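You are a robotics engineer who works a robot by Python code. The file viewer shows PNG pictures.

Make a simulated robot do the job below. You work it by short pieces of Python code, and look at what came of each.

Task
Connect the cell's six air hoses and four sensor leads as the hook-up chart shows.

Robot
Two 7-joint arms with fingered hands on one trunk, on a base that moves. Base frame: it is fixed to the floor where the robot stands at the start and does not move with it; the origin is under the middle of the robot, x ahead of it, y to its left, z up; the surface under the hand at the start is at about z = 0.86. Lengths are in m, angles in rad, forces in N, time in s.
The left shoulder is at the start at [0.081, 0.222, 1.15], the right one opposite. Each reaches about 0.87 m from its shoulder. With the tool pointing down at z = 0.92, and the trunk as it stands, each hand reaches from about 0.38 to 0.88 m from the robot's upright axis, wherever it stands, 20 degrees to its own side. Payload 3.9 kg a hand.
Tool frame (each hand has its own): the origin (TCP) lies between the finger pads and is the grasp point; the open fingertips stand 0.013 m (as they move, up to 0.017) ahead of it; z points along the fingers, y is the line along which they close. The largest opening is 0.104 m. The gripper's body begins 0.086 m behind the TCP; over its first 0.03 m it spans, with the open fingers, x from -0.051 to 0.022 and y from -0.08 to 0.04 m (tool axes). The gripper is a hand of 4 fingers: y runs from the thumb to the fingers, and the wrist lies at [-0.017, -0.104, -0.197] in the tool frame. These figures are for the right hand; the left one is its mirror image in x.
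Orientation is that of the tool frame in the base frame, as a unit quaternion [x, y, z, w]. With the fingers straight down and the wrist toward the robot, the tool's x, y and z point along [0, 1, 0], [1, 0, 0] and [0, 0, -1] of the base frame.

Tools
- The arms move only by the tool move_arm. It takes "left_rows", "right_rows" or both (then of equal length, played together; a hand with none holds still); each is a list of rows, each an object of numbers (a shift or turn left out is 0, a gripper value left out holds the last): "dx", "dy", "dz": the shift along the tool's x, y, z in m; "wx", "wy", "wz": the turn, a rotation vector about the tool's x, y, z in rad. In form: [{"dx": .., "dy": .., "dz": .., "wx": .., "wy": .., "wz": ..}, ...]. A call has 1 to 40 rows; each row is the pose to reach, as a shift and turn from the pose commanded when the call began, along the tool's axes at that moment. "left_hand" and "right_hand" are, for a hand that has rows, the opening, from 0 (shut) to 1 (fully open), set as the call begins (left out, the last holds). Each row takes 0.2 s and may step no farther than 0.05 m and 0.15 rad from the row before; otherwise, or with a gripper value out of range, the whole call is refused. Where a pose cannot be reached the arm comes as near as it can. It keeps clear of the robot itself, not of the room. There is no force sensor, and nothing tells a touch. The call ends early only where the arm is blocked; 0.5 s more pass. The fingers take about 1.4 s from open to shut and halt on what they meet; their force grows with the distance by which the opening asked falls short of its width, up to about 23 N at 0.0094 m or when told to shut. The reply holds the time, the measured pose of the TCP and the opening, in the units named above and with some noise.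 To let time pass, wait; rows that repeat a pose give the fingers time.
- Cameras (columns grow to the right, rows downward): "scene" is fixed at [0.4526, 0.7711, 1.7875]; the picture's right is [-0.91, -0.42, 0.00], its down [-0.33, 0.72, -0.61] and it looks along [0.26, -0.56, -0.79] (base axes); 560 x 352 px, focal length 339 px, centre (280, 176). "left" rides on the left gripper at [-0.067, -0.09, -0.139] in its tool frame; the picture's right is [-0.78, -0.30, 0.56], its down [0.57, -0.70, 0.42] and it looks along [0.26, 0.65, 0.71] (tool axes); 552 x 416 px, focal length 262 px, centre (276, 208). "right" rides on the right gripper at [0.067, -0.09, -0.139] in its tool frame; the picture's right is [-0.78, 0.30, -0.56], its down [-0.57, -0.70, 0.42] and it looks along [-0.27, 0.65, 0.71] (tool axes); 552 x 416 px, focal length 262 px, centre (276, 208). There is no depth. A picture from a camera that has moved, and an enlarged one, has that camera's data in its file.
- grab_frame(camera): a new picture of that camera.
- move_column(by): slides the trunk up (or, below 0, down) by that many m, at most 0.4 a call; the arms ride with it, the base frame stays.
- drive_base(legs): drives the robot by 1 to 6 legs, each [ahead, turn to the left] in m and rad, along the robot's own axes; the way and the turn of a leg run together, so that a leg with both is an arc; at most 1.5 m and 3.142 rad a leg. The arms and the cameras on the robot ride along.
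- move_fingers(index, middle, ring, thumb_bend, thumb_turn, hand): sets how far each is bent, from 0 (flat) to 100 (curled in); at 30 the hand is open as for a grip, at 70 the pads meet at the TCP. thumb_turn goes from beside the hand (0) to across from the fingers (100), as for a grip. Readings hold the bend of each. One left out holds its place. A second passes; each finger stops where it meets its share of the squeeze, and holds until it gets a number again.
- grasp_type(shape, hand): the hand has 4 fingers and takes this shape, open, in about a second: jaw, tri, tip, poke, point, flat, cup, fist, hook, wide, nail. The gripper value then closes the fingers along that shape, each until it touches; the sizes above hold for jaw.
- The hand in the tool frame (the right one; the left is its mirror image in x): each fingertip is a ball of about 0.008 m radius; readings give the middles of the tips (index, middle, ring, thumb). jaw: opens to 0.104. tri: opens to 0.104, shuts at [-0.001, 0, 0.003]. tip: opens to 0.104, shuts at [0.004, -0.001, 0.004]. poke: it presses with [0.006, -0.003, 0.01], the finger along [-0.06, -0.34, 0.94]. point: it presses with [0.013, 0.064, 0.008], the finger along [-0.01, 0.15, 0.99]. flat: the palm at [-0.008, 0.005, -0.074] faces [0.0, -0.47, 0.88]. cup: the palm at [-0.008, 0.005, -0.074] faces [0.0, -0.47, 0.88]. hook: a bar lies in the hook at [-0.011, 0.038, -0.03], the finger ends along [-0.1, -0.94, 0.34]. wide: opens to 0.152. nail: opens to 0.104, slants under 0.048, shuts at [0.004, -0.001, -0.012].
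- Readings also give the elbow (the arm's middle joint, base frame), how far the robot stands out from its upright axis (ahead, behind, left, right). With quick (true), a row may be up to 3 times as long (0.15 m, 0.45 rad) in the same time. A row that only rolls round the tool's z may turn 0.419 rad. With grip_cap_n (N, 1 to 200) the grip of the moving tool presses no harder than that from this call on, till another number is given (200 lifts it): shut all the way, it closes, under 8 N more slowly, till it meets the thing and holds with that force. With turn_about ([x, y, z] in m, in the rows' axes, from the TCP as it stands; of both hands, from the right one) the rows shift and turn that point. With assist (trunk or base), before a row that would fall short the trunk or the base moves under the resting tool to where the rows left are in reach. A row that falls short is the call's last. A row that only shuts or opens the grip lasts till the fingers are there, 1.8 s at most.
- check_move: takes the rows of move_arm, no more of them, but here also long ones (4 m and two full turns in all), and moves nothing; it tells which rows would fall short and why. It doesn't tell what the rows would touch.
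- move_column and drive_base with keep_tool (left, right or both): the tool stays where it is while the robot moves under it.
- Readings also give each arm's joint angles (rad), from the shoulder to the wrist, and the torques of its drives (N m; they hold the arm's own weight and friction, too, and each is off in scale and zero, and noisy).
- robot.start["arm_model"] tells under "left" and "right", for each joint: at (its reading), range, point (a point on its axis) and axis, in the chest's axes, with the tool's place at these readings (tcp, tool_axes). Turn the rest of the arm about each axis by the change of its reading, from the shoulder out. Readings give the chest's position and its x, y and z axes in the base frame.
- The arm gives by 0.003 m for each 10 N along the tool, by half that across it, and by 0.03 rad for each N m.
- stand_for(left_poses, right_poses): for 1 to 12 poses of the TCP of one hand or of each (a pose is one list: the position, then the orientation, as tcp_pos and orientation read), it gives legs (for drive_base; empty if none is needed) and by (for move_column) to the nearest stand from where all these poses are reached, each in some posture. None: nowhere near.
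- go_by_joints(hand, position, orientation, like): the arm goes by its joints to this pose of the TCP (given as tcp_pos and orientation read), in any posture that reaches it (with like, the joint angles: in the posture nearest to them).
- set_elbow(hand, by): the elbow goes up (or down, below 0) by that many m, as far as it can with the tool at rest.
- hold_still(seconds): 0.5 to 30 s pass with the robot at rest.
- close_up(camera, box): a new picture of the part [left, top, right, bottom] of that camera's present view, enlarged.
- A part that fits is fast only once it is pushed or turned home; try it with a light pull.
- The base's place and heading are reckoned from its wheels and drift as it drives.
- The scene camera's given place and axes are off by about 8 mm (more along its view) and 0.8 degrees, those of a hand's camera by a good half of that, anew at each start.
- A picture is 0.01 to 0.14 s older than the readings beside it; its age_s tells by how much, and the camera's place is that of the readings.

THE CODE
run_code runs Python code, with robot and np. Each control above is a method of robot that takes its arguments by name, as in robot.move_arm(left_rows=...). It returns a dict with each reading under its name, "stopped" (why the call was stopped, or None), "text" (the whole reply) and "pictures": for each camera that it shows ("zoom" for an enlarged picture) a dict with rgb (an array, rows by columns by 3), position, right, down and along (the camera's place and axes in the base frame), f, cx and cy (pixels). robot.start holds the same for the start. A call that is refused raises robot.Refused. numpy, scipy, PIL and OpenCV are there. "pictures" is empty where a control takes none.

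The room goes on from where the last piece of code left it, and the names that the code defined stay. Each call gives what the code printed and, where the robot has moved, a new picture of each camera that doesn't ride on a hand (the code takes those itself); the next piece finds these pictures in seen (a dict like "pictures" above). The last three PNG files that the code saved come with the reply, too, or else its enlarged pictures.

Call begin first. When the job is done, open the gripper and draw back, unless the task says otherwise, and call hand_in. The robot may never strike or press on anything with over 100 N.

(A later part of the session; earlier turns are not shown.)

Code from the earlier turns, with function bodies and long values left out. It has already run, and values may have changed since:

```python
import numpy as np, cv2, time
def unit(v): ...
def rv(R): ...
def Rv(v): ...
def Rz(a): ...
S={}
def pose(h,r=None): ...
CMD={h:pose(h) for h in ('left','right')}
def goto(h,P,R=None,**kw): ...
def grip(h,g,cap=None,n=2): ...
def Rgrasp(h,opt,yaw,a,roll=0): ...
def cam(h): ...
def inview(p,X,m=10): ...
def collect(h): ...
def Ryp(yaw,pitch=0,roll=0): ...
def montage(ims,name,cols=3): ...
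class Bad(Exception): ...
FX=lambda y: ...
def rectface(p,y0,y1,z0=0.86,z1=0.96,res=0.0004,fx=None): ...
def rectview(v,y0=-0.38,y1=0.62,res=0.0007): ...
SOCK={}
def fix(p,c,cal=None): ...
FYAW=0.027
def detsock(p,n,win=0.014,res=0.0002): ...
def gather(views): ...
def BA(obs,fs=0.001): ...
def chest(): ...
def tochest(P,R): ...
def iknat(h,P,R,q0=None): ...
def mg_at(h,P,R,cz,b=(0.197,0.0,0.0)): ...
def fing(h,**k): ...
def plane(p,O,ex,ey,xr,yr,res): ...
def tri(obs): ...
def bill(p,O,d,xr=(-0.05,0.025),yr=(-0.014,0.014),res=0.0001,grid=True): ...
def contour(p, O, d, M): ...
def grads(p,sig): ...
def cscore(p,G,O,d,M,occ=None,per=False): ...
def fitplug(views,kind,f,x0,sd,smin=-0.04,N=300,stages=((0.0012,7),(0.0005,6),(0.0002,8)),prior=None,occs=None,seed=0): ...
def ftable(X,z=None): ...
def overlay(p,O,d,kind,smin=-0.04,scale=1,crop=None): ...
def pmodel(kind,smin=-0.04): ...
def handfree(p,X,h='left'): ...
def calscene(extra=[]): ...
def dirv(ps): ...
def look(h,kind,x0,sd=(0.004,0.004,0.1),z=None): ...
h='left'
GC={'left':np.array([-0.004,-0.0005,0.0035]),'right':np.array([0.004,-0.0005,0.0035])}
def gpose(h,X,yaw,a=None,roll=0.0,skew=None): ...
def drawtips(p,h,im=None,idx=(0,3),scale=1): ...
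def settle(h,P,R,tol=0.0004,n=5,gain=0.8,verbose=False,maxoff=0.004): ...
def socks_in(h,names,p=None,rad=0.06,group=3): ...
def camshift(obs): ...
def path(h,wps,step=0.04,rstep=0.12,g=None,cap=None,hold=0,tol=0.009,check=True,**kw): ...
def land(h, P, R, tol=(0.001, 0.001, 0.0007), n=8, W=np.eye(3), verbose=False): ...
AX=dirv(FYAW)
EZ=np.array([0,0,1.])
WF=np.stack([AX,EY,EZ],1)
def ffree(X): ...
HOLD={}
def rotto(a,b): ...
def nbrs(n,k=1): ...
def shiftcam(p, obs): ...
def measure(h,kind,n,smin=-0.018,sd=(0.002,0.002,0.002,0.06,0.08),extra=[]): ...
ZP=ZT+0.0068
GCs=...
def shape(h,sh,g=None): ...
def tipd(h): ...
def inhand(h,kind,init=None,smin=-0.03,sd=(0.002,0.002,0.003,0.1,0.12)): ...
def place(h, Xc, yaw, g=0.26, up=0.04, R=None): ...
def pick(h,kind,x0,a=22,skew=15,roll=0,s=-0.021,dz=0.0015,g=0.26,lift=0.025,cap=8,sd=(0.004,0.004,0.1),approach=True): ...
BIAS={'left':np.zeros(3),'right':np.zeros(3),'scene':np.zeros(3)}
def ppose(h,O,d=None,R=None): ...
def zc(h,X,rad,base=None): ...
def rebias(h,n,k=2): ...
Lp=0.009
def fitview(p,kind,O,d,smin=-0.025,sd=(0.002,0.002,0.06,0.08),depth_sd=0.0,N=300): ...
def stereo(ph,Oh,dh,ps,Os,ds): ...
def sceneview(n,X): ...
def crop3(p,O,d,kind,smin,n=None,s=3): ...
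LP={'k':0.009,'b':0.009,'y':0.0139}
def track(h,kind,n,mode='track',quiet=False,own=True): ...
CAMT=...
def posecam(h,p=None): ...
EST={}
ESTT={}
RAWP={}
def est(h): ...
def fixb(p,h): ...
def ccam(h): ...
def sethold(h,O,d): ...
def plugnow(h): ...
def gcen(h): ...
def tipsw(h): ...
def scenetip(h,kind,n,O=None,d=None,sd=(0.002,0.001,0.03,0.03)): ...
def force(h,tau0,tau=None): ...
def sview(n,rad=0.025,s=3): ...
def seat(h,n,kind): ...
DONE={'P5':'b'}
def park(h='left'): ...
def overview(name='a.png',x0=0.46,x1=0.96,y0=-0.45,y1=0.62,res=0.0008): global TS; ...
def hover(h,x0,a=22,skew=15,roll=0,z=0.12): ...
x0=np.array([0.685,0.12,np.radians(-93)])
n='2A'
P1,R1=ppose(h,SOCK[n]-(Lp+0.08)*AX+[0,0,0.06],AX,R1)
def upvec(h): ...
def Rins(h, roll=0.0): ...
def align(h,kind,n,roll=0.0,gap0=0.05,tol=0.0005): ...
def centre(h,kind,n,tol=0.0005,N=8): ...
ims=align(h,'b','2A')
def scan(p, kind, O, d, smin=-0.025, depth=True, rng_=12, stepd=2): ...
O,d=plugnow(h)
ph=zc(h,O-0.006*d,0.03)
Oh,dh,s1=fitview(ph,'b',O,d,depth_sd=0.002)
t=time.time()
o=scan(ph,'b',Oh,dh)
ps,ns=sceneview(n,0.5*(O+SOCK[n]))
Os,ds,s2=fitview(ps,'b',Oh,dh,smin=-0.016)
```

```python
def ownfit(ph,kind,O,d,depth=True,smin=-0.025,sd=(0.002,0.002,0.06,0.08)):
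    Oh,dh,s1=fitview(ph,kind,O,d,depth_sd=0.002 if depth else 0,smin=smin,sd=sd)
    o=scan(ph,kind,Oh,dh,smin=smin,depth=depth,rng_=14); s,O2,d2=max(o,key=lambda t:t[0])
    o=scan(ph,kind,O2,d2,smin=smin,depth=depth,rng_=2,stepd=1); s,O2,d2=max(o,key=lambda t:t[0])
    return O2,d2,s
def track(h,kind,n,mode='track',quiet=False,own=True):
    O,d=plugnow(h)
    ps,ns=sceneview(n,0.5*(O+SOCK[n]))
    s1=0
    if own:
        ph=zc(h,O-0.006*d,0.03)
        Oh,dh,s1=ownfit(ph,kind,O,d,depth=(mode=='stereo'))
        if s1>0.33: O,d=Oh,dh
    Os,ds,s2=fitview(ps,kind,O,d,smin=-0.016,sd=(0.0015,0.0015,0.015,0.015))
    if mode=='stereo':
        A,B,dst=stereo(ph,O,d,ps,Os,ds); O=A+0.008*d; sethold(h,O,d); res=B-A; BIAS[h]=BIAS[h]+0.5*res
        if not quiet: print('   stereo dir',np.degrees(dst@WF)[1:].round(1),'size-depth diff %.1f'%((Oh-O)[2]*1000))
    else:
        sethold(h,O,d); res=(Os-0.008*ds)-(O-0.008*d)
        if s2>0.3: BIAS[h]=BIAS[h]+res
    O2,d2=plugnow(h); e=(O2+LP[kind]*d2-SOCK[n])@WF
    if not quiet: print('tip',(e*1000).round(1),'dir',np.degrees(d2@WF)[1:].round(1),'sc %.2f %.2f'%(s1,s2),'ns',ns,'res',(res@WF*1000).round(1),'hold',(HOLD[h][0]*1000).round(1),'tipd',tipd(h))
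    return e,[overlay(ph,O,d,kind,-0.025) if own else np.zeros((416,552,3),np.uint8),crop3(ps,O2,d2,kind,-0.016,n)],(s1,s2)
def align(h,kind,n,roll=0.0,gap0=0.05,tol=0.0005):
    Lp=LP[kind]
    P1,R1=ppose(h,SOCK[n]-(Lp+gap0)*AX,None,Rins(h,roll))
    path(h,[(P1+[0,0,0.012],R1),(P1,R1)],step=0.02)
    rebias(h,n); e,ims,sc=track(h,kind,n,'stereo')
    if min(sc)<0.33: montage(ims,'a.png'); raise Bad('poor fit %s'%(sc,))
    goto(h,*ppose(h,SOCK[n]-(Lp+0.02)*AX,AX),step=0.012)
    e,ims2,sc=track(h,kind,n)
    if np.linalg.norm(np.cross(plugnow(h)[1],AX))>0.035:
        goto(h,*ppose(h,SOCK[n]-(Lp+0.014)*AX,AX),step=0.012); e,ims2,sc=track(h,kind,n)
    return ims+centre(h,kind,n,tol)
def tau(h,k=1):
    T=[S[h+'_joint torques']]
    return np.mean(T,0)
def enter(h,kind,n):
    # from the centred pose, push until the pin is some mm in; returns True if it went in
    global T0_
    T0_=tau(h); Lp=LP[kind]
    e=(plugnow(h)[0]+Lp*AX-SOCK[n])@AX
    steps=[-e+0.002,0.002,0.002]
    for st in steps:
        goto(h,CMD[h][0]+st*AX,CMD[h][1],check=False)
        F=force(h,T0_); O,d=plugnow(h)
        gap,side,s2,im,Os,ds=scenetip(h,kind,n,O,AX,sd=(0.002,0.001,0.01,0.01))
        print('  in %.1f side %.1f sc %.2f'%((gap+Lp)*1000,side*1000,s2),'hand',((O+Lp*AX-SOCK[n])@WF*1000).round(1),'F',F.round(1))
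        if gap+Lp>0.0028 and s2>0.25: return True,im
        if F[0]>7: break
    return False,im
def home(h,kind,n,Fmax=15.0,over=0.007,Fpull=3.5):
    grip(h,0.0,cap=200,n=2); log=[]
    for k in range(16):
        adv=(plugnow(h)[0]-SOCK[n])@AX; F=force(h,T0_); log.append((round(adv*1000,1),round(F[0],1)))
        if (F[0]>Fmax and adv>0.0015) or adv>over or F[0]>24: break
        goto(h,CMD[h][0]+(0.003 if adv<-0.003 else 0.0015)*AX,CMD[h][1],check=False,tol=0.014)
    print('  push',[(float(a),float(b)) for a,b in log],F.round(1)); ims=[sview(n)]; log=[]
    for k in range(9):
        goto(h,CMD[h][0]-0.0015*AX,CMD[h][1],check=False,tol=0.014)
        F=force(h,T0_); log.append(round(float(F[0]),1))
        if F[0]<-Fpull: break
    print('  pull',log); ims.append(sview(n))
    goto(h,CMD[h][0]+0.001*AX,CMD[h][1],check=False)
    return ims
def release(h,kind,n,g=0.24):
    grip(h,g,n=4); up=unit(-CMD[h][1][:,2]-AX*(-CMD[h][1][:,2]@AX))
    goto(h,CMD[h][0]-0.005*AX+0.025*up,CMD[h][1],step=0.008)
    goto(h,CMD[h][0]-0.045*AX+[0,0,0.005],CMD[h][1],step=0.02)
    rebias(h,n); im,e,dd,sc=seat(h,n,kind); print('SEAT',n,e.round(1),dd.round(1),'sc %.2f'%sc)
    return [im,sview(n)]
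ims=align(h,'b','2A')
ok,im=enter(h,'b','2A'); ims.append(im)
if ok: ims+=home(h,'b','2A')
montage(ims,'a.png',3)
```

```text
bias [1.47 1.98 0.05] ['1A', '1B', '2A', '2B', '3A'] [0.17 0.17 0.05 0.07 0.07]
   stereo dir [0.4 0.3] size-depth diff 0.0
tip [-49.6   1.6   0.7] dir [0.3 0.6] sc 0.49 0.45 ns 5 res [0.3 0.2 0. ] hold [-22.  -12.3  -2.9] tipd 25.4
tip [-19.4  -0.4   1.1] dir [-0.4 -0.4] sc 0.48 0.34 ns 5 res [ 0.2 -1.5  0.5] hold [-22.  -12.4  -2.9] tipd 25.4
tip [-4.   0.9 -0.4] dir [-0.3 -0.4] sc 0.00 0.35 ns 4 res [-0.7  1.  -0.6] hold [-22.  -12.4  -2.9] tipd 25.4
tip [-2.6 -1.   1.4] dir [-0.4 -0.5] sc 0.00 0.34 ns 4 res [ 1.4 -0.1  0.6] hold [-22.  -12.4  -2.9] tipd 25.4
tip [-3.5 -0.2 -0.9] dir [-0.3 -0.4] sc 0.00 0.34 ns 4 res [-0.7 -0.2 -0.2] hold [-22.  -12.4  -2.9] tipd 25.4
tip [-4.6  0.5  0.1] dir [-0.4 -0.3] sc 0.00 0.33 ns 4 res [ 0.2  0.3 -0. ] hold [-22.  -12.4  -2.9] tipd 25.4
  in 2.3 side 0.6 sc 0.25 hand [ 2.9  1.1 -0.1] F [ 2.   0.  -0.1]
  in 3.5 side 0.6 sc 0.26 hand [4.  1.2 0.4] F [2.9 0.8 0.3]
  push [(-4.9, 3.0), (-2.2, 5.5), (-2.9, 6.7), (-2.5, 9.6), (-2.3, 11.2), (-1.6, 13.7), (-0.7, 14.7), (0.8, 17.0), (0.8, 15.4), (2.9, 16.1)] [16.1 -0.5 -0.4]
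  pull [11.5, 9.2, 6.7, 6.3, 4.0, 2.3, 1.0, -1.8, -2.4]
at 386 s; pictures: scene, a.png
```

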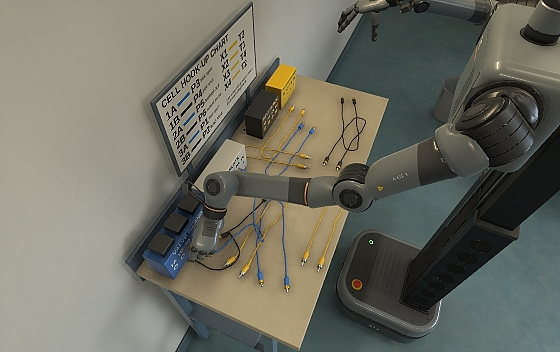

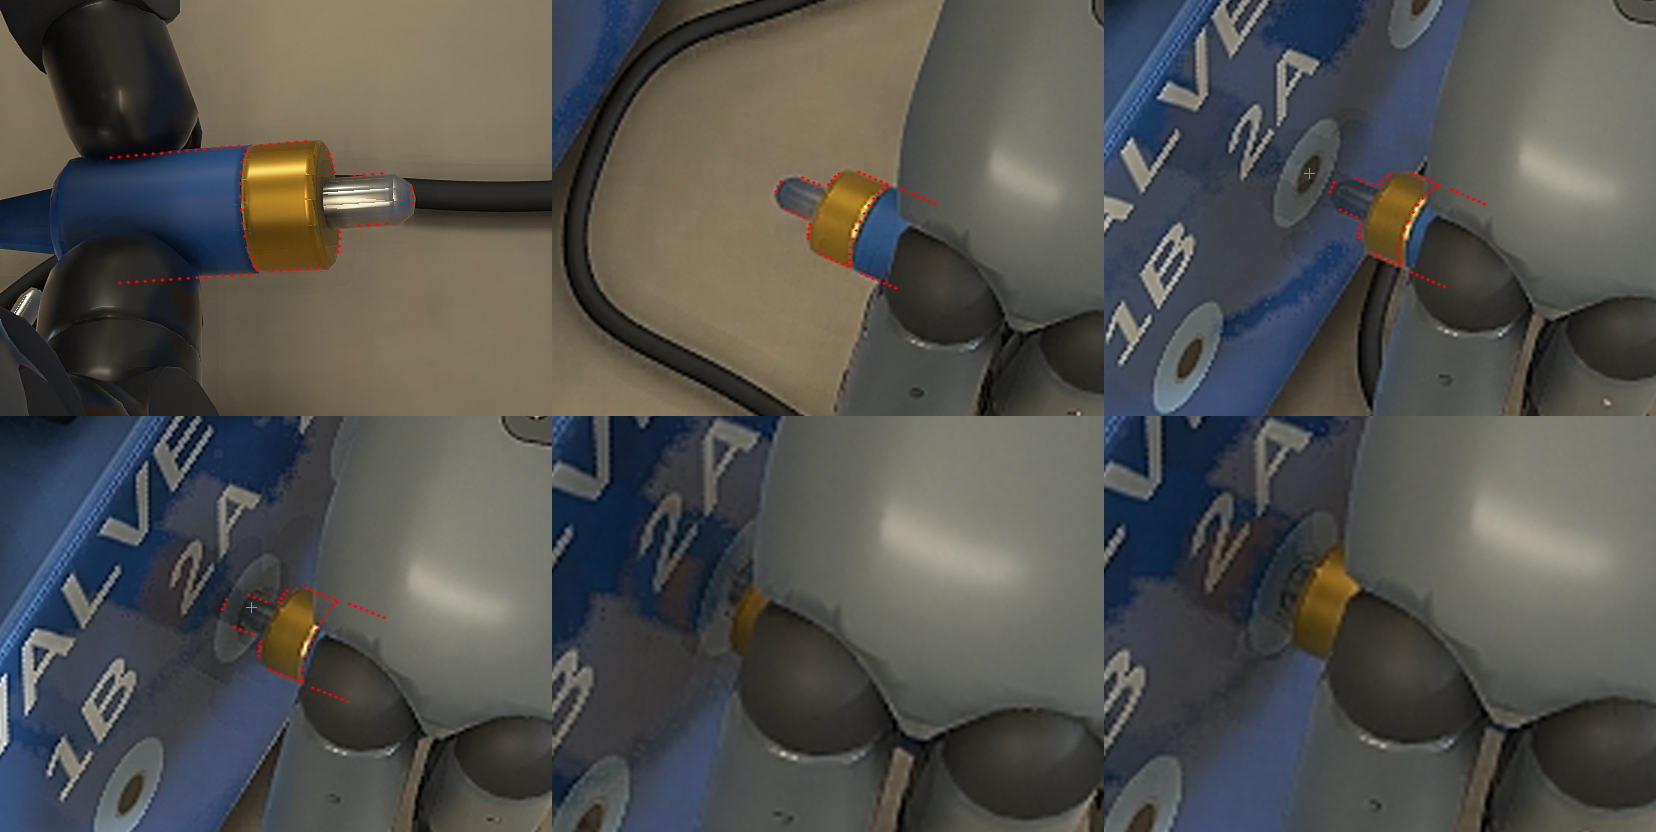

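```python
print(S['left_fingertips'],force(h,T0_),(plugnow(h)[0]-SOCK[n])@WF*1000)
P,R=est(h); print('cam',(P+R@CAMT[h][0]-SOCK[n])@WF, 'tips',(tipsw(h)-SOCK[n])@WF*1000)
montage([ccam(h)['rgb'],zc(h,gcen(h),0.05)['rgb'],zc('scene',P+R@CAMT[h][0],0.08)['rgb'],zc('scene',SOCK[n],0.12)['rgb']],'a.png',2)
```

```text
[[-0.0085, 0.0075, -0.0111], [0.0111, -0.0026, -0.0559], [0.0292, -0.0049, -0.0637], [0.0022, -0.0148, -0.013]] [-2.6042  1.2299  0.3669] [-0.6111  0.2951  0.3238]
cam [ 0.0284 -0.0724  0.1435] tips [[-22.2325  13.0869   3.9656]
 [-48.8911  -8.5408  40.2253]
 [-66.2913 -17.9318  41.8927]
 [-23.9995 -11.5999   2.2844]]
at 386 s; pictures: a.png
```

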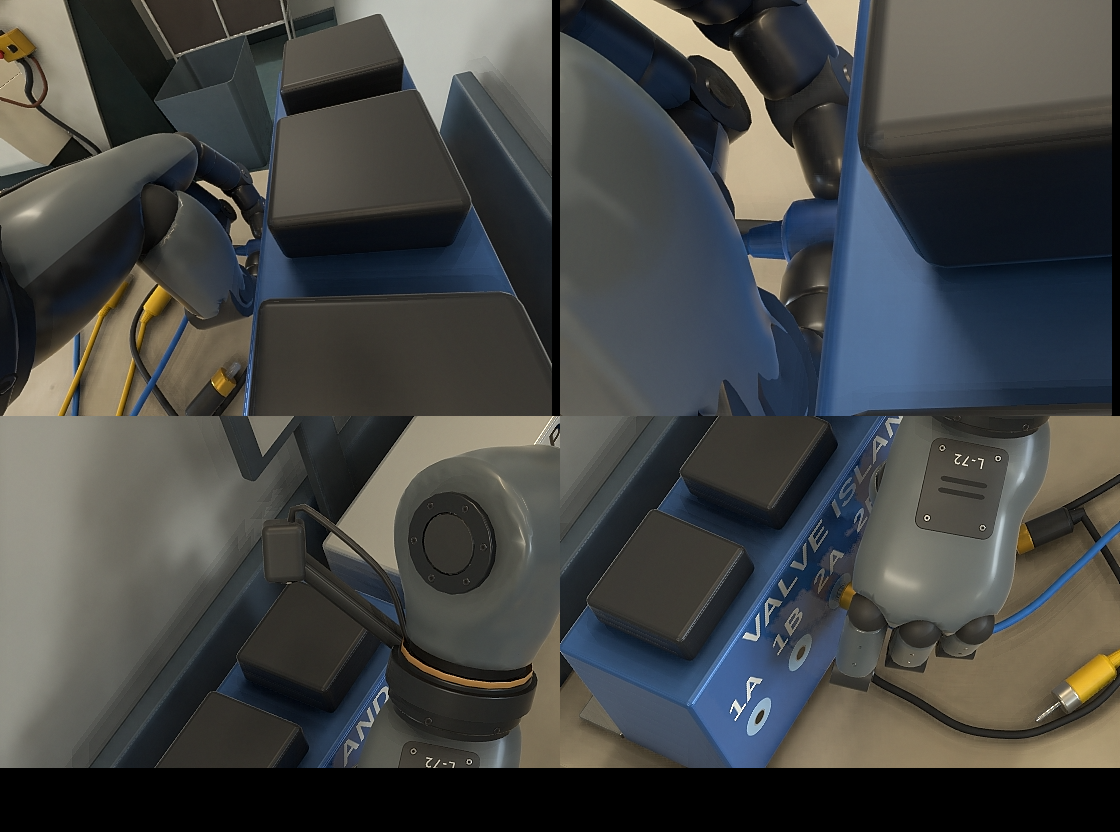

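```python
goto(h,CMD[h][0]+0.004*AX,CMD[h][1],check=False); print(force(h,T0_))
goto(h,CMD[h][0]-0.002*AX,CMD[h][1],check=False); print(force(h,T0_))
ims=release(h,'b','2A')
montage(ims,'a.png',3)
```

```text
[2.8099 1.7265 0.0744]
[ 1.5029 -0.2824 -0.3763]
bias [1.16 1.35 1.79] ['1A', '1B', '2B', '3A'] [0.13 0.19 0.09 0.13]
SEAT 2A [-3.8  0.1 -0.6] [ 1.3 -2.4] sc 0.58
at 391 s; pictures: scene, a.png
```

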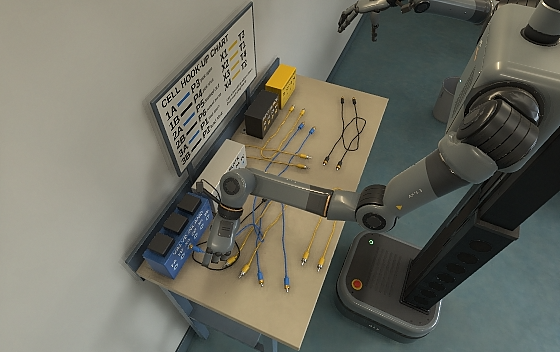

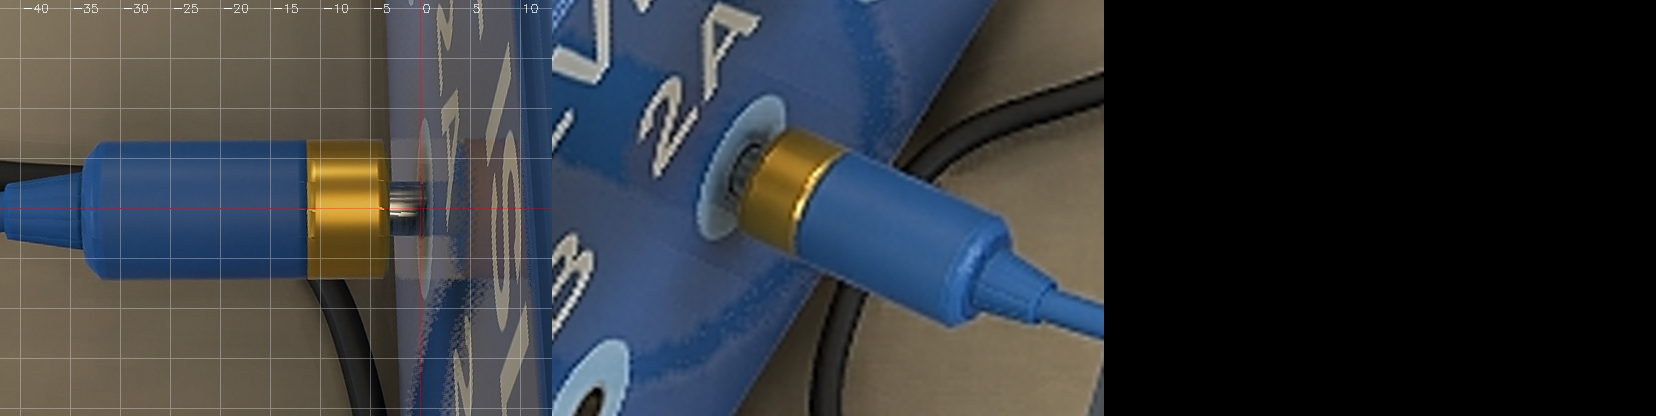

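```python
def Rtip(h,a=35,roll=0.0):
    sg=1 if h=='left' else -1; a=np.radians(a)
    c=unit([-0.0072*sg,0.024,0.001]); d=np.array([-np.cos(a)*sg,0,np.sin(a)]); d=unit(d-c*(d@c))
    MT=np.stack([d,sg*c,np.cross(d,sg*c)],1)
    return WF@Rv([np.radians(roll)*sg,0,0])@MT.T
def gapnow(h,kind,n,g0):
    # collar gap from the own camera, plug taken to lie on the socket axis
    p=zc(h,SOCK[n]+(g0-0.004)*AX,0.025)
    O,d,sc=fitview(p,kind,SOCK[n]+g0*AX,AX,smin=-0.016,sd=(0.0015,0.001,0.01,0.01))
    return (O-SOCK[n])@AX,sc,p
def regrip(h,kind,n,gap,a=35,roll=0.0,s=-0.022,g=0.19):
    R=Rtip(h,a,roll); GC[h]=GCs['tip']*[1 if h=='left' else -1,1,1]
    X=SOCK[n]+(gap+s)*AX; up=WF@Rv([np.radians(roll)*(1 if h=='left' else -1),0,0])@EZ
    def at(Y): return Y-R@GC[h]-BIAS[h],R
    goto(h,*at(X-0.055*AX+[0,0,0.06]),step=0.02)
    shape(h,'tip',g)
    goto(h,*at(X-0.02*AX+0.025*up),step=0.02); rebias(h,n)
    path(h,[at(X+0.02*up),at(X-0.001*up)],step=0.008)
    for i in range(3):
        e=(tipsw(h)[[0,3]].mean(0)-X)@WF; print('  tips off',(e*1000).round(1))
        if abs(e[1])<0.001 and -0.002<e[2]<0.0003 and abs(e[0])<0.0015: break
        goto(h,CMD[h][0]-WF@(e+[0,0,0.0008])*0.8,R,check=False)
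    global T0_; T0_=tau(h)
    im=drawtips(zc(h,X+0.008*AX,0.03),h)
    grip(h,0.0,cap=6,n=2); grip(h,0.0,cap=200,n=3); print('  gripped',tipd(h),force(h,T0_).round(1))
    sethold(h,SOCK[n]+gap*AX,AX)
    return im
def home2(h,kind,n,gap,Fmax=15.0,over=0.009,Fpull=3.5):
    log=[]
    for k in range(20):
        adv=(plugnow(h)[0]-SOCK[n])@AX; F=force(h,T0_); log.append((round(float(adv)*1000,1),round(float(F[0]),1)))
        if (F[0]>Fmax and adv>0.002) or adv>over or F[0]>22: break
        goto(h,CMD[h][0]+(0.003 if adv<-0.003 else 0.0018)*AX,CMD[h][1],check=False,tol=0.014)
    print('  push',log,F.round(1)); ims=[zc(h,SOCK[n]-0.01*AX,0.025)['rgb']]; log=[]
    for k in range(14):
        goto(h,CMD[h][0]-(0.003 if F[0]>7 else 0.0015)*AX,CMD[h][1],check=False,tol=0.014)
        F=force(h,T0_); log.append(round(float(F[0]),1))
        if F[0]<-Fpull: break
    print('  pull',log); ims.append(zc(h,SOCK[n]-0.01*AX,0.025)['rgb'])
    goto(h,CMD[h][0]+0.0015*AX,CMD[h][1],check=False)
    return ims
im=regrip(h,'b','2A',-0.004)
i2=zc(h,SOCK[n]-0.014*AX,0.03)['rgb']
ims=home2(h,'b','2A',-0.004)
montage([im,i2]+ims,'a.png',2)
```

```text
bias [2.49 1.27 1.28] ['1A', '1B', '2B', '3A'] [0.14 0.12 0.03 0.09]
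  tips off [-0.  -0.7 -0.9]
  gripped 22.4 [-0.5 -0.3 -0.8]
  push [(-4.0, -0.5), (-1.8, 2.9), (-2.5, 5.5), (-1.5, 6.7), (-1.6, 11.1), (-0.9, 13.5), (-0.5, 17.0), (0.2, 18.5), (3.6, 16.3)] [16.3 -0.4 -1. ]
  pull [11.7, 8.0, 5.3, 3.2, 0.2, -2.3, -4.8]
at 409 s; pictures: scene, a.png
```

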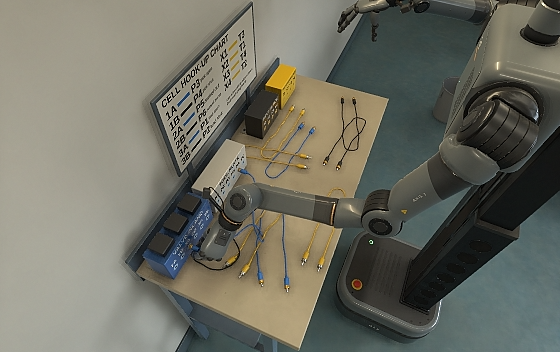

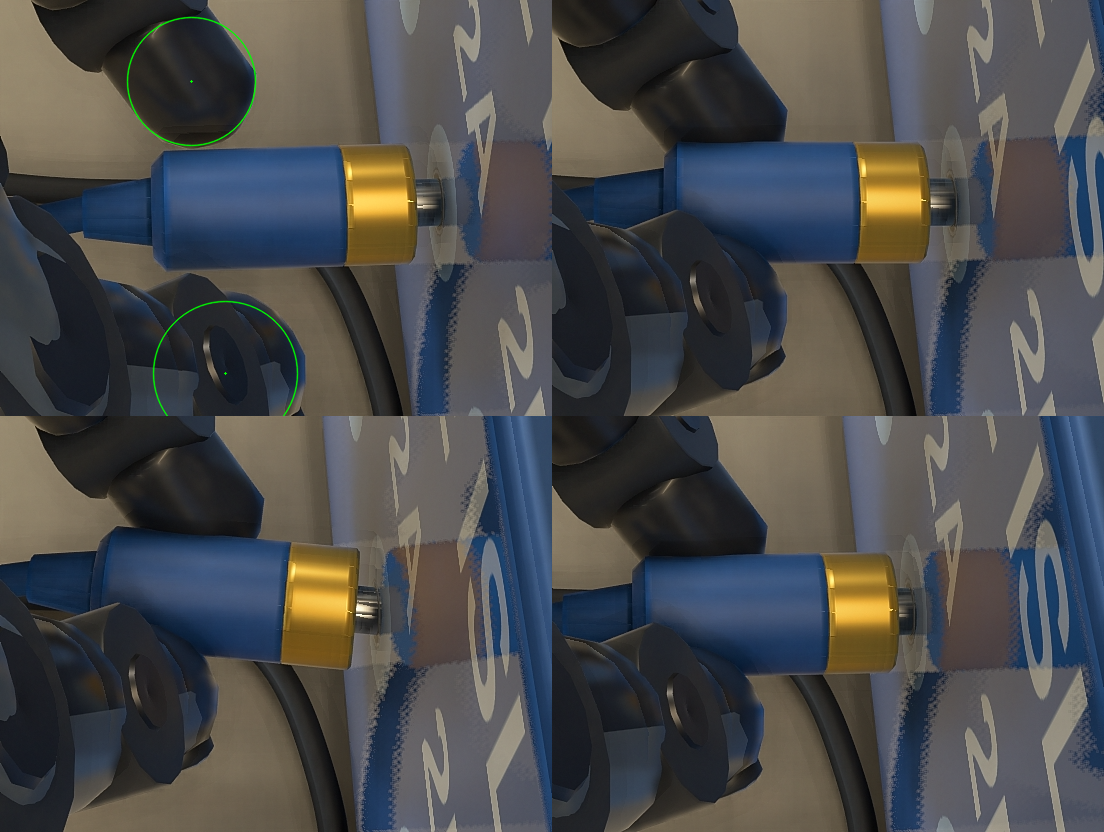

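```python
def plugin(h,kind,n,gap,d0=None):
    p=zc(h,SOCK[n]+(gap-0.010)*AX,0.027)
    O,d,sc=ownfit(p,kind,SOCK[n]+gap*AX,AX if d0 is None else d0,depth=False,smin=-0.028,sd=(0.0015,0.0015,0.04,0.04))
    return O,d,sc,overlay(p,O,d,kind,-0.028)
def roterr(h): return np.degrees(rv(est(h)[1]@CMD[h][1].T))@WF
gap=-0.0025; ims=[]
for k in range(7):
    O,d,sc,im=plugin(h,'b',n,gap); gap=(O-SOCK[n])@AX; F=force(h,T0_)
    print('O',((O-SOCK[n])@WF*1000).round(1),'dir',np.degrees(d@WF)[1:].round(1),'sc %.2f'%sc,'F',F.round(1),'rot',roterr(h).round(1),'poserr',((est(h)[0]-BIAS[h]-CMD[h][0])@WF*1000).round(1),S['left_fingertips'][3])
    ims.append(im)
    if F[0]>14: break
    goto(h,CMD[h][0]+0.0025*AX,CMD[h][1],check=False,tol=0.02)
montage(ims[-6:],'a.png',3)
```

```text
O [-2.1  0.5  0.5] dir [-1.7  0.8] sc 0.47 F [-1.7 -0.  -0. ] rot [ 0.2  0.1 -0. ] poserr [ 0.7  0.3 -0.3] [0.0028, -0.01, 0.0023]
O [-1.1  0.5  0.8] dir [-2.   2.2] sc 0.46 F [ 1.2  0.9 -1.2] rot [0.2 0.1 0. ] poserr [-0.5  0.4 -0.5] [0.0028, -0.01, 0.0023]
O [-0.   0.2  1. ] dir [-3.5  3.6] sc 0.47 F [ 5.3  1.4 -2.1] rot [0.2 0.1 0.1] poserr [-1.5  0.5 -0.5] [0.0039, -0.0099, 0.0018]
O [-2.1 -0.3  0.9] dir [-5.9  6.6] sc 0.46 F [ 8.8  1.5 -2.1] rot [0.2 0.3 0.3] poserr [-5.5  1.2 -2.4] [0.0042, -0.0091, 0.0009]
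O [-2.   0.7  1.2] dir [-5.4  3.5] sc 0.46 F [12.4  2.  -2.5] rot [0.2 0.4 0.4] poserr [-7.2  2.2 -1.1] [0.0036, -0.008, 0.0016]
O [-1.5 -0.1  1.2] dir [-7.1  5.3] sc 0.46 F [15.   1.2 -0.9] rot [0.1 0.4 0.5] poserr [-8.6  2.  -1.6] [0.0036, -0.008, 0.0016]
at 412 s; pictures: scene, a.png
```

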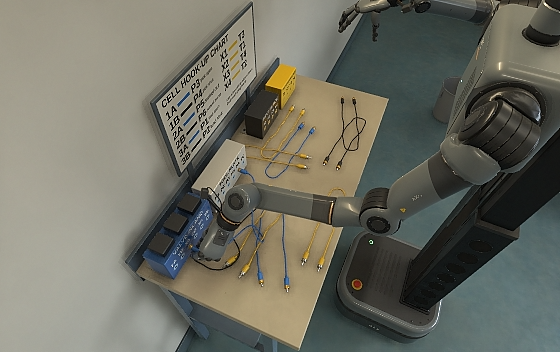

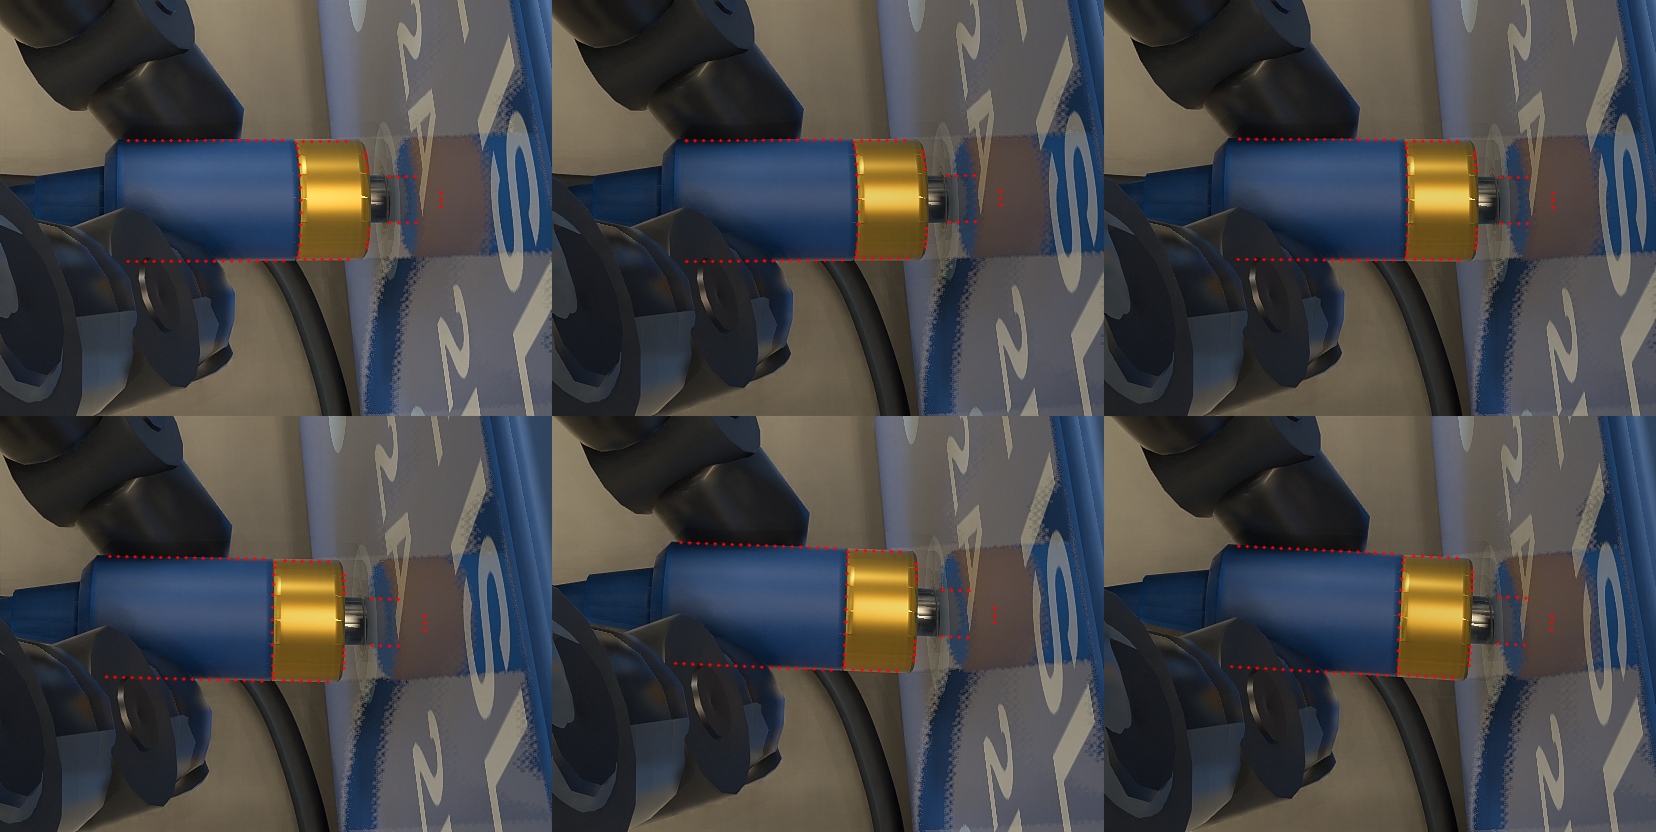

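```python
CONTACT=[False]
def est(h):
    key=(S['clock'],id(CMD[h]),CONTACT[0])
    if ESTT.get(h)!=key:
        RAWP[h]=cam(h); Pc,Rc=posecam(h,RAWP[h]); Ps,Rs=pose(h); Pm=0.5*(Pc+Ps)
        w=0.45 if (np.linalg.norm(Pm-CMD[h][0])<0.003 and not CONTACT[0]) else 0.0
        EST[h]=(w*CMD[h][0]+(1-w)*Pm,Rc); ESTT[h]=key
    return EST[h][0]+BIAS[h],EST[h][1]
CONTACT[0]=True; ims=[]
for k in range(5):
    lat=d-AX*(d@AX); mv=0.7*0.027*lat
    goto(h,CMD[h][0]+mv+(0.0015 if F[0]<13 else 0)*AX,CMD[h][1],check=False,tol=0.02)
    O,d,sc,im=plugin(h,'b',n,gap,d); gap=(O-SOCK[n])@AX; F=force(h,T0_)
    print('O',((O-SOCK[n])@WF*1000).round(1),'dir',np.degrees(d@WF)[1:].round(1),'sc %.2f'%sc,'F',F.round(1),'poserr',((est(h)[0]-BIAS[h]-CMD[h][0])@WF*1000).round(1),S['left_fingertips'][3])
    ims.append(im)
montage(ims[-6:],'a.png',3)
```

```text
O [-1.4  0.6 -0. ] dir [-6.7  3.2] sc 0.46 F [13.1 -2.6  1. ] poserr [-8.6  4.1 -2.7] [0.0036, -0.008, 0.0016]
O [1.6 1.7 0.5] dir [-3.5  0.7] sc 0.46 F [12.  -3.   0.8] poserr [-6.5  5.7 -1.4] [0.0025, -0.0096, 0.0014]
O [ 1.1  1.  -0.1] dir [-1. -2.] sc 0.45 F [12.4 -4.8  2.5] poserr [-8.4  5.6 -2.2] [0.0025, -0.0096, 0.0014]
O [1.8 0.4 0.9] dir [-2.1  2.4] sc 0.47 F [15.6 -3.9  1.2] poserr [-9.2  5.8 -2.4] [0.0025, -0.0096, 0.0014]
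O [1.8 0.6 0.2] dir [-1.7  1.8] sc 0.46 F [13.7 -6.2  3.1] poserr [-9.2  6.3 -3.2] [0.0025, -0.0096, 0.0014]
at 414 s; pictures: scene, a.png
```

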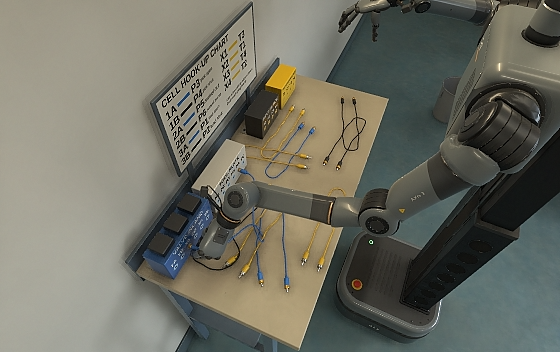

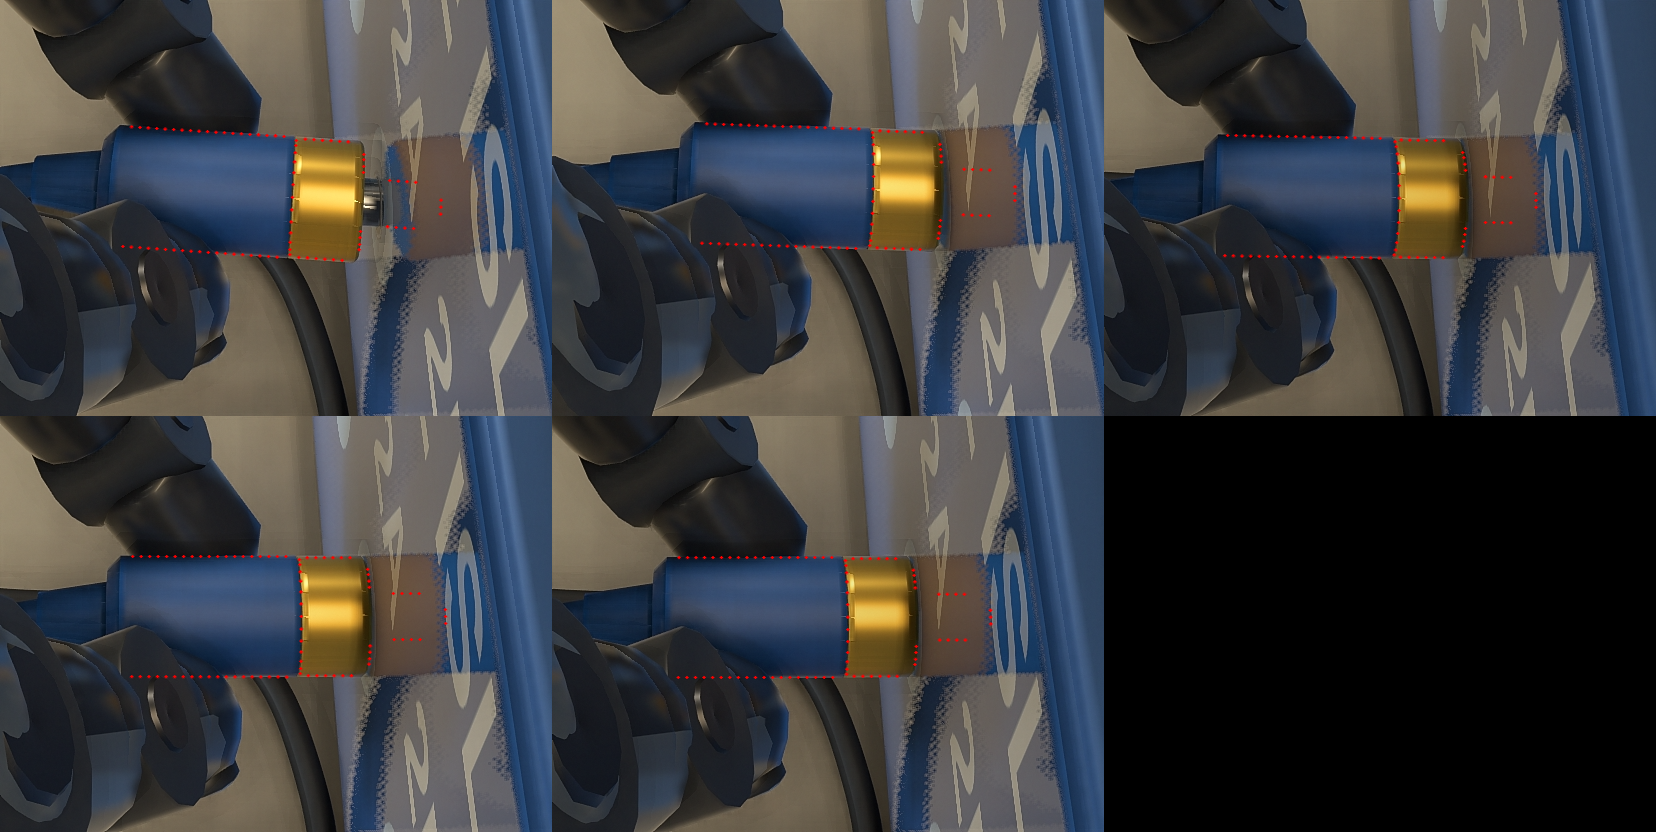

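```python
def unload(h,n=4):
    for i in range(n):
        F=force(h,T0_)
        if np.linalg.norm(F)<1.8: break
        e=est(h)[0]-BIAS[h]-CMD[h][0]
        mv=e if (i==0 and np.linalg.norm(F)>6) else -WF@F*0.0004
        goto(h,CMD[h][0]+mv,CMD[h][1],check=False,tol=0.02,step=0.004)
    return force(h,T0_)
def pulltest(h,Fpull=4.0):
    log=[]
    for k in range(8):
        goto(h,CMD[h][0]-0.0015*AX,CMD[h][1],check=False,tol=0.014)
        F=force(h,T0_); log.append(round(float(F[0]),1))
        if F[0]<-Fpull: break
    im=zc(h,SOCK[n]-0.01*AX,0.025)['rgb']
    print('  pull',log); unload(h,2); return im
print(unload(h)); im=pulltest(h); CONTACT[0]=False
ims=release(h,'b','2A',g=0.19)
montage([im]+ims,'a.png',3)
```

```text
[ 0.5974 -0.295  -1.3599]
  pull [0.1, -4.7]
bias [1.03 1.45 0.83] ['1A', '1B', '2B', '3A'] [0.09 0.13 0.02 0.09]
SEAT 2A [ 0.2 -0.2  0.4] [-0.9  2.3] sc 0.51
at 421 s; pictures: scene, a.png
```

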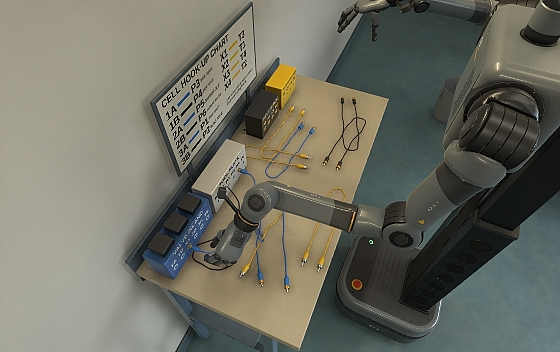

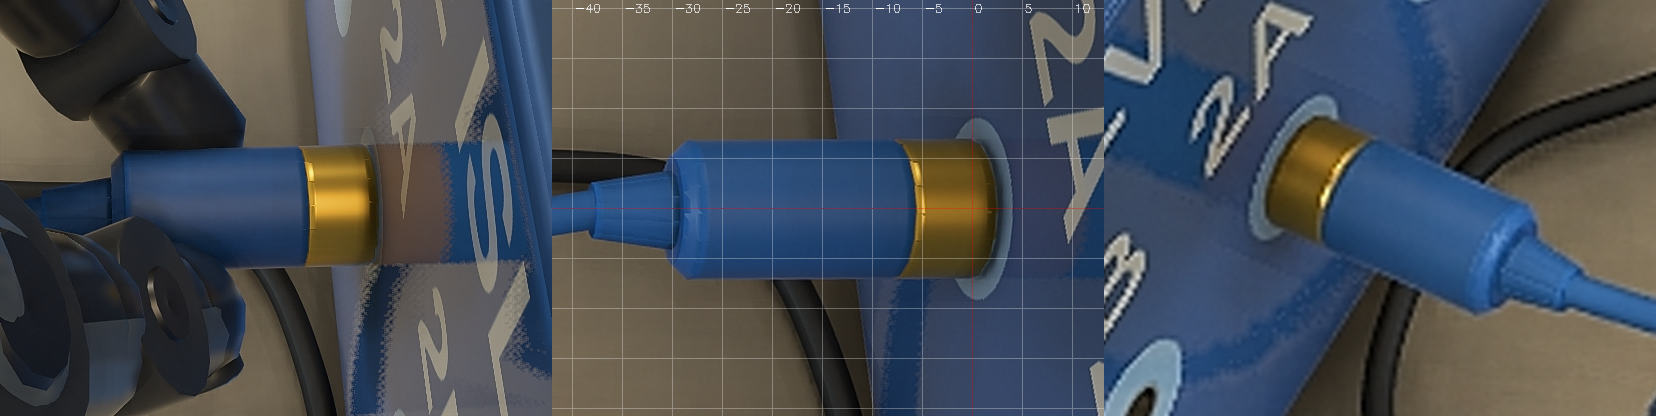

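```python
DONE['2A']='b'
park(); shape(h,'nail',0.26); overview(y0=0.0,res=0.0005,x0=0.5,x1=0.92)
```

```text
at 428 s; pictures: scene, a.png
```

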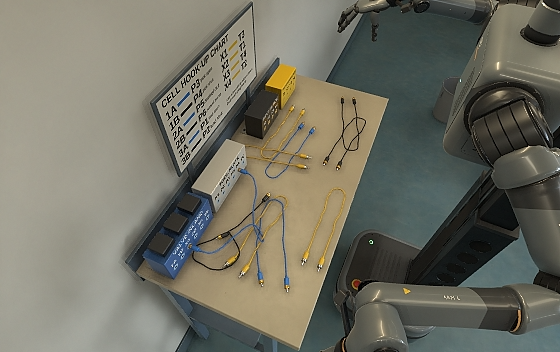

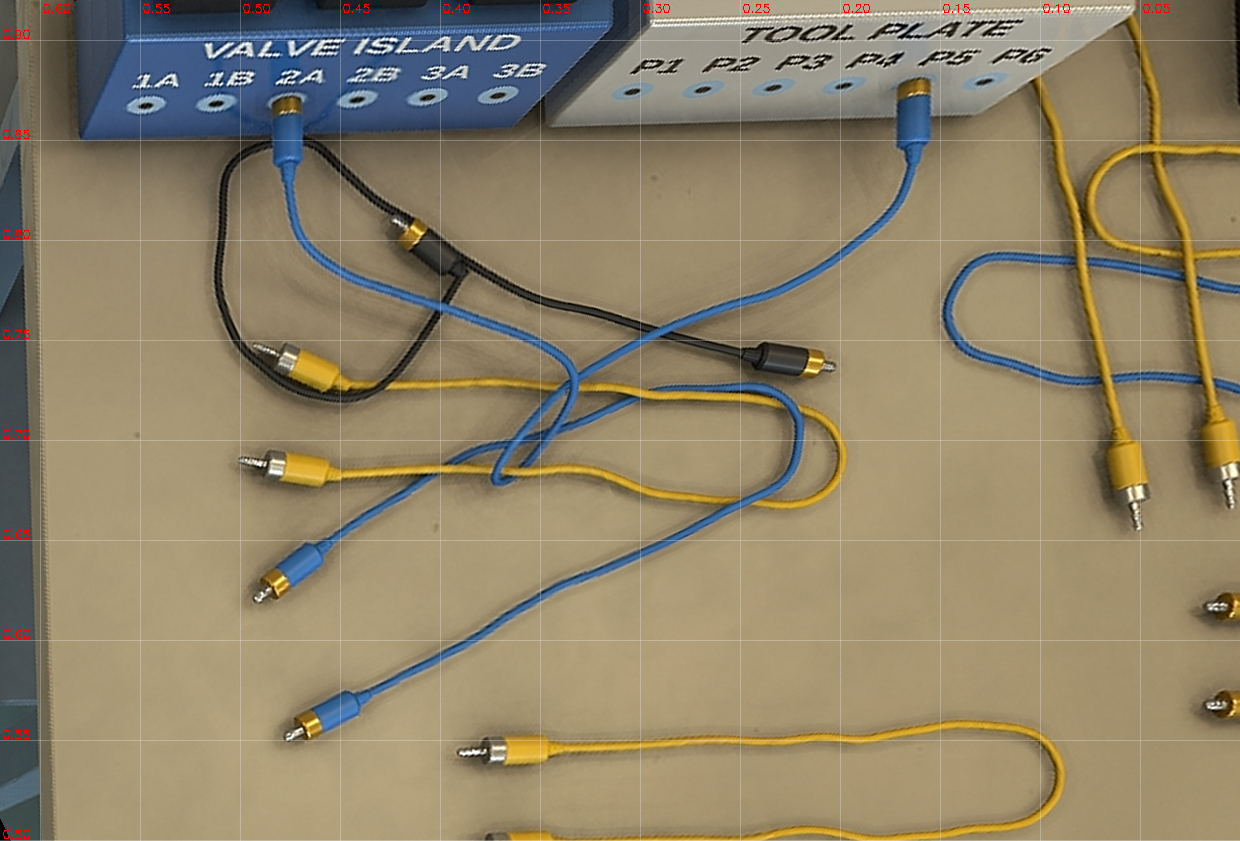

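```python
path(h,[(np.array([0.6,0.5,1.05]),Ryp(10)),hover(h,np.array([0.68,0.42,np.radians(-90)]),z=0.08)])
p=ccam(h)
i1=zc(h,[0.69,0.36,0.87],0.06); i2=zc(h,[0.70,0.26,0.87],0.08)
goto(h,*hover(h,np.array([0.62,0.36,np.radians(-10)]),z=0.08))
i3=zc(h,[0.69,0.36,0.87],0.06)
montage([p['rgb'],i1['rgb'],i2['rgb'],i3['rgb']],'a.png',2)
```

```text
at 433 s; pictures: scene, a.png
```

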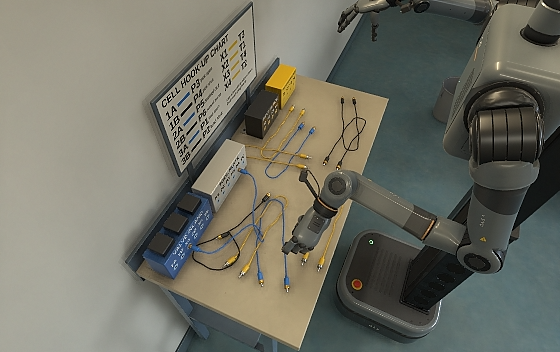

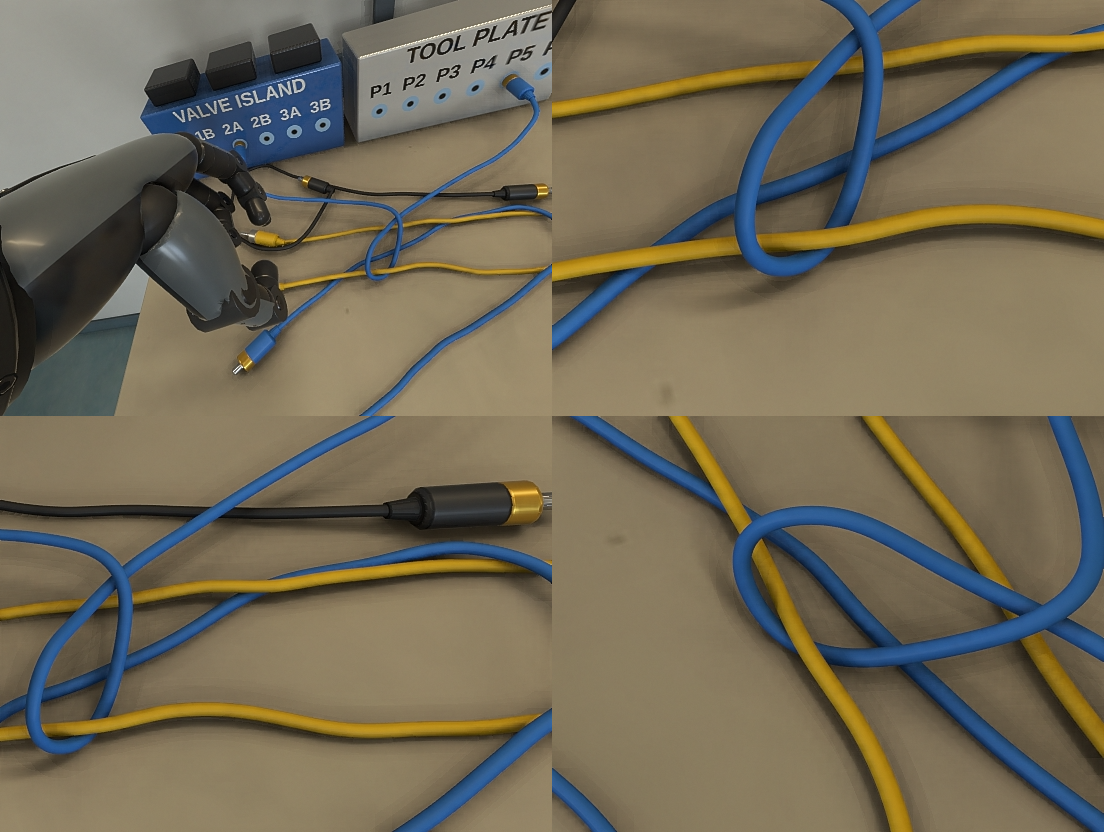

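```python
def inhand(h,kind,init=None,smin=-0.028,sd=(0.002,0.002,0.1,0.1)):
    O,d=init if init is not None else plugnow(h)
    p=zc(h,O-0.008*d,0.032)
    O,d,sc=ownfit(p,kind,O,d,smin=smin,sd=sd); sethold(h,O,d)
    t=tipsw(h)[[0,3]].mean(0); 
    print('inhand sc %.2f'%sc,'O_tool',(HOLD[h][0]*1000).round(1),'d_tool',HOLD[h][1].round(2),'yaw,pitch',np.degrees([np.arctan2(d[1],d[0]),np.arcsin(d[2])]).round(1),'grip s %.1f'%((t-O)@d*1000),'tips above axis %.1f'%(((t-O)-((t-O)@d)*d)[2]*1000),'tipd',tipd(h))
    return overlay(p,O,d,kind,smin),sc
BIAS[h]=np.array([0.0005,0.0008,0.0])
x0=np.array([0.739,0.228,np.radians(-97)])
goto(h,*hover(h,x0,z=0.08))
ims=pick(h,'k',x0,a=15,skew=22,s=-0.009,g=0.21,lift=0.012,cap=6)
montage(ims,'a.png',3)
```

```text
seen [0.7398 0.2273] -98.9 sc 0.53
  down [-1.4 -0.8  6. ] [5.3 5.7]
  down [-2.   0.3  5.4] [6.1 4.7]
  down [-2.6 -0.7  5.8] [5.5 5.3]
  down [-1.1  0.7  5.1] [4.8 5.2]
  closed 25.9 [4.  6.3]
inhand sc 0.29 O_tool [-11.5  -8.9  -6.7] d_tool [-0.95 -0.21  0.23] yaw,pitch [-89.    1.5] grip s -9.6 tips above axis 3.3 tipd 26.0
at 448 s; pictures: scene, a.png
```

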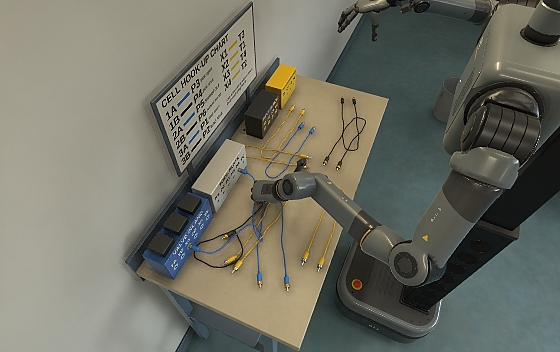

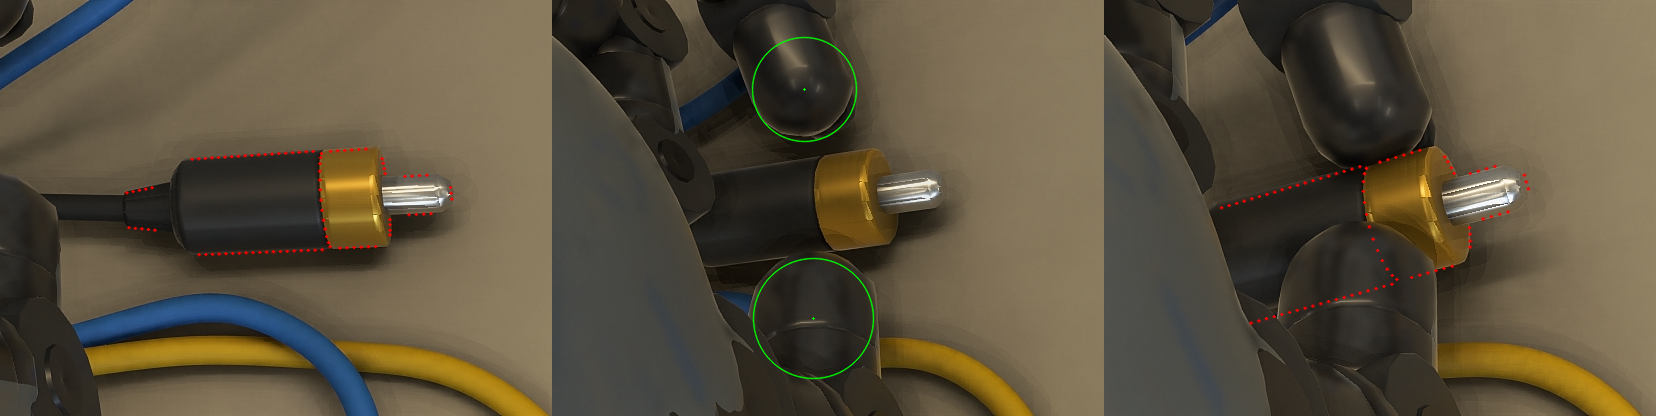

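```python
goto(h,CMD[h][0]+[-0.008,-0.055,0],CMD[h][1],step=0.01)
inhand(h,'k')
place(h,[0.732,0.172],np.radians(-95))
ims=pick(h,'k',[0.732,0.172,np.radians(-95)],a=24,skew=18,s=-0.023,cap=12)
montage(ims+[ccam(h)['rgb']],'a.png',2)
```

```text
inhand sc 0.29 O_tool [-11.4  -8.7  -6.4] d_tool [-0.95 -0.21  0.22] yaw,pitch [-89.2   1.6] grip s -9.4 tips above axis 3.6 tipd 26.0
seen [0.7355 0.1735] -98.5 sc 0.53
  down [-1.5  0.5  2.3] [3.1 1.1]
  closed 24.2 [2.  1.2]
inhand sc 0.43 O_tool [-20.8 -10.1   0.8] d_tool [-0.86 -0.38  0.34] yaw,pitch [-102.5    2.6] grip s -21.0 tips above axis 5.3 tipd 24.9
at 460 s; pictures: scene, a.png
```

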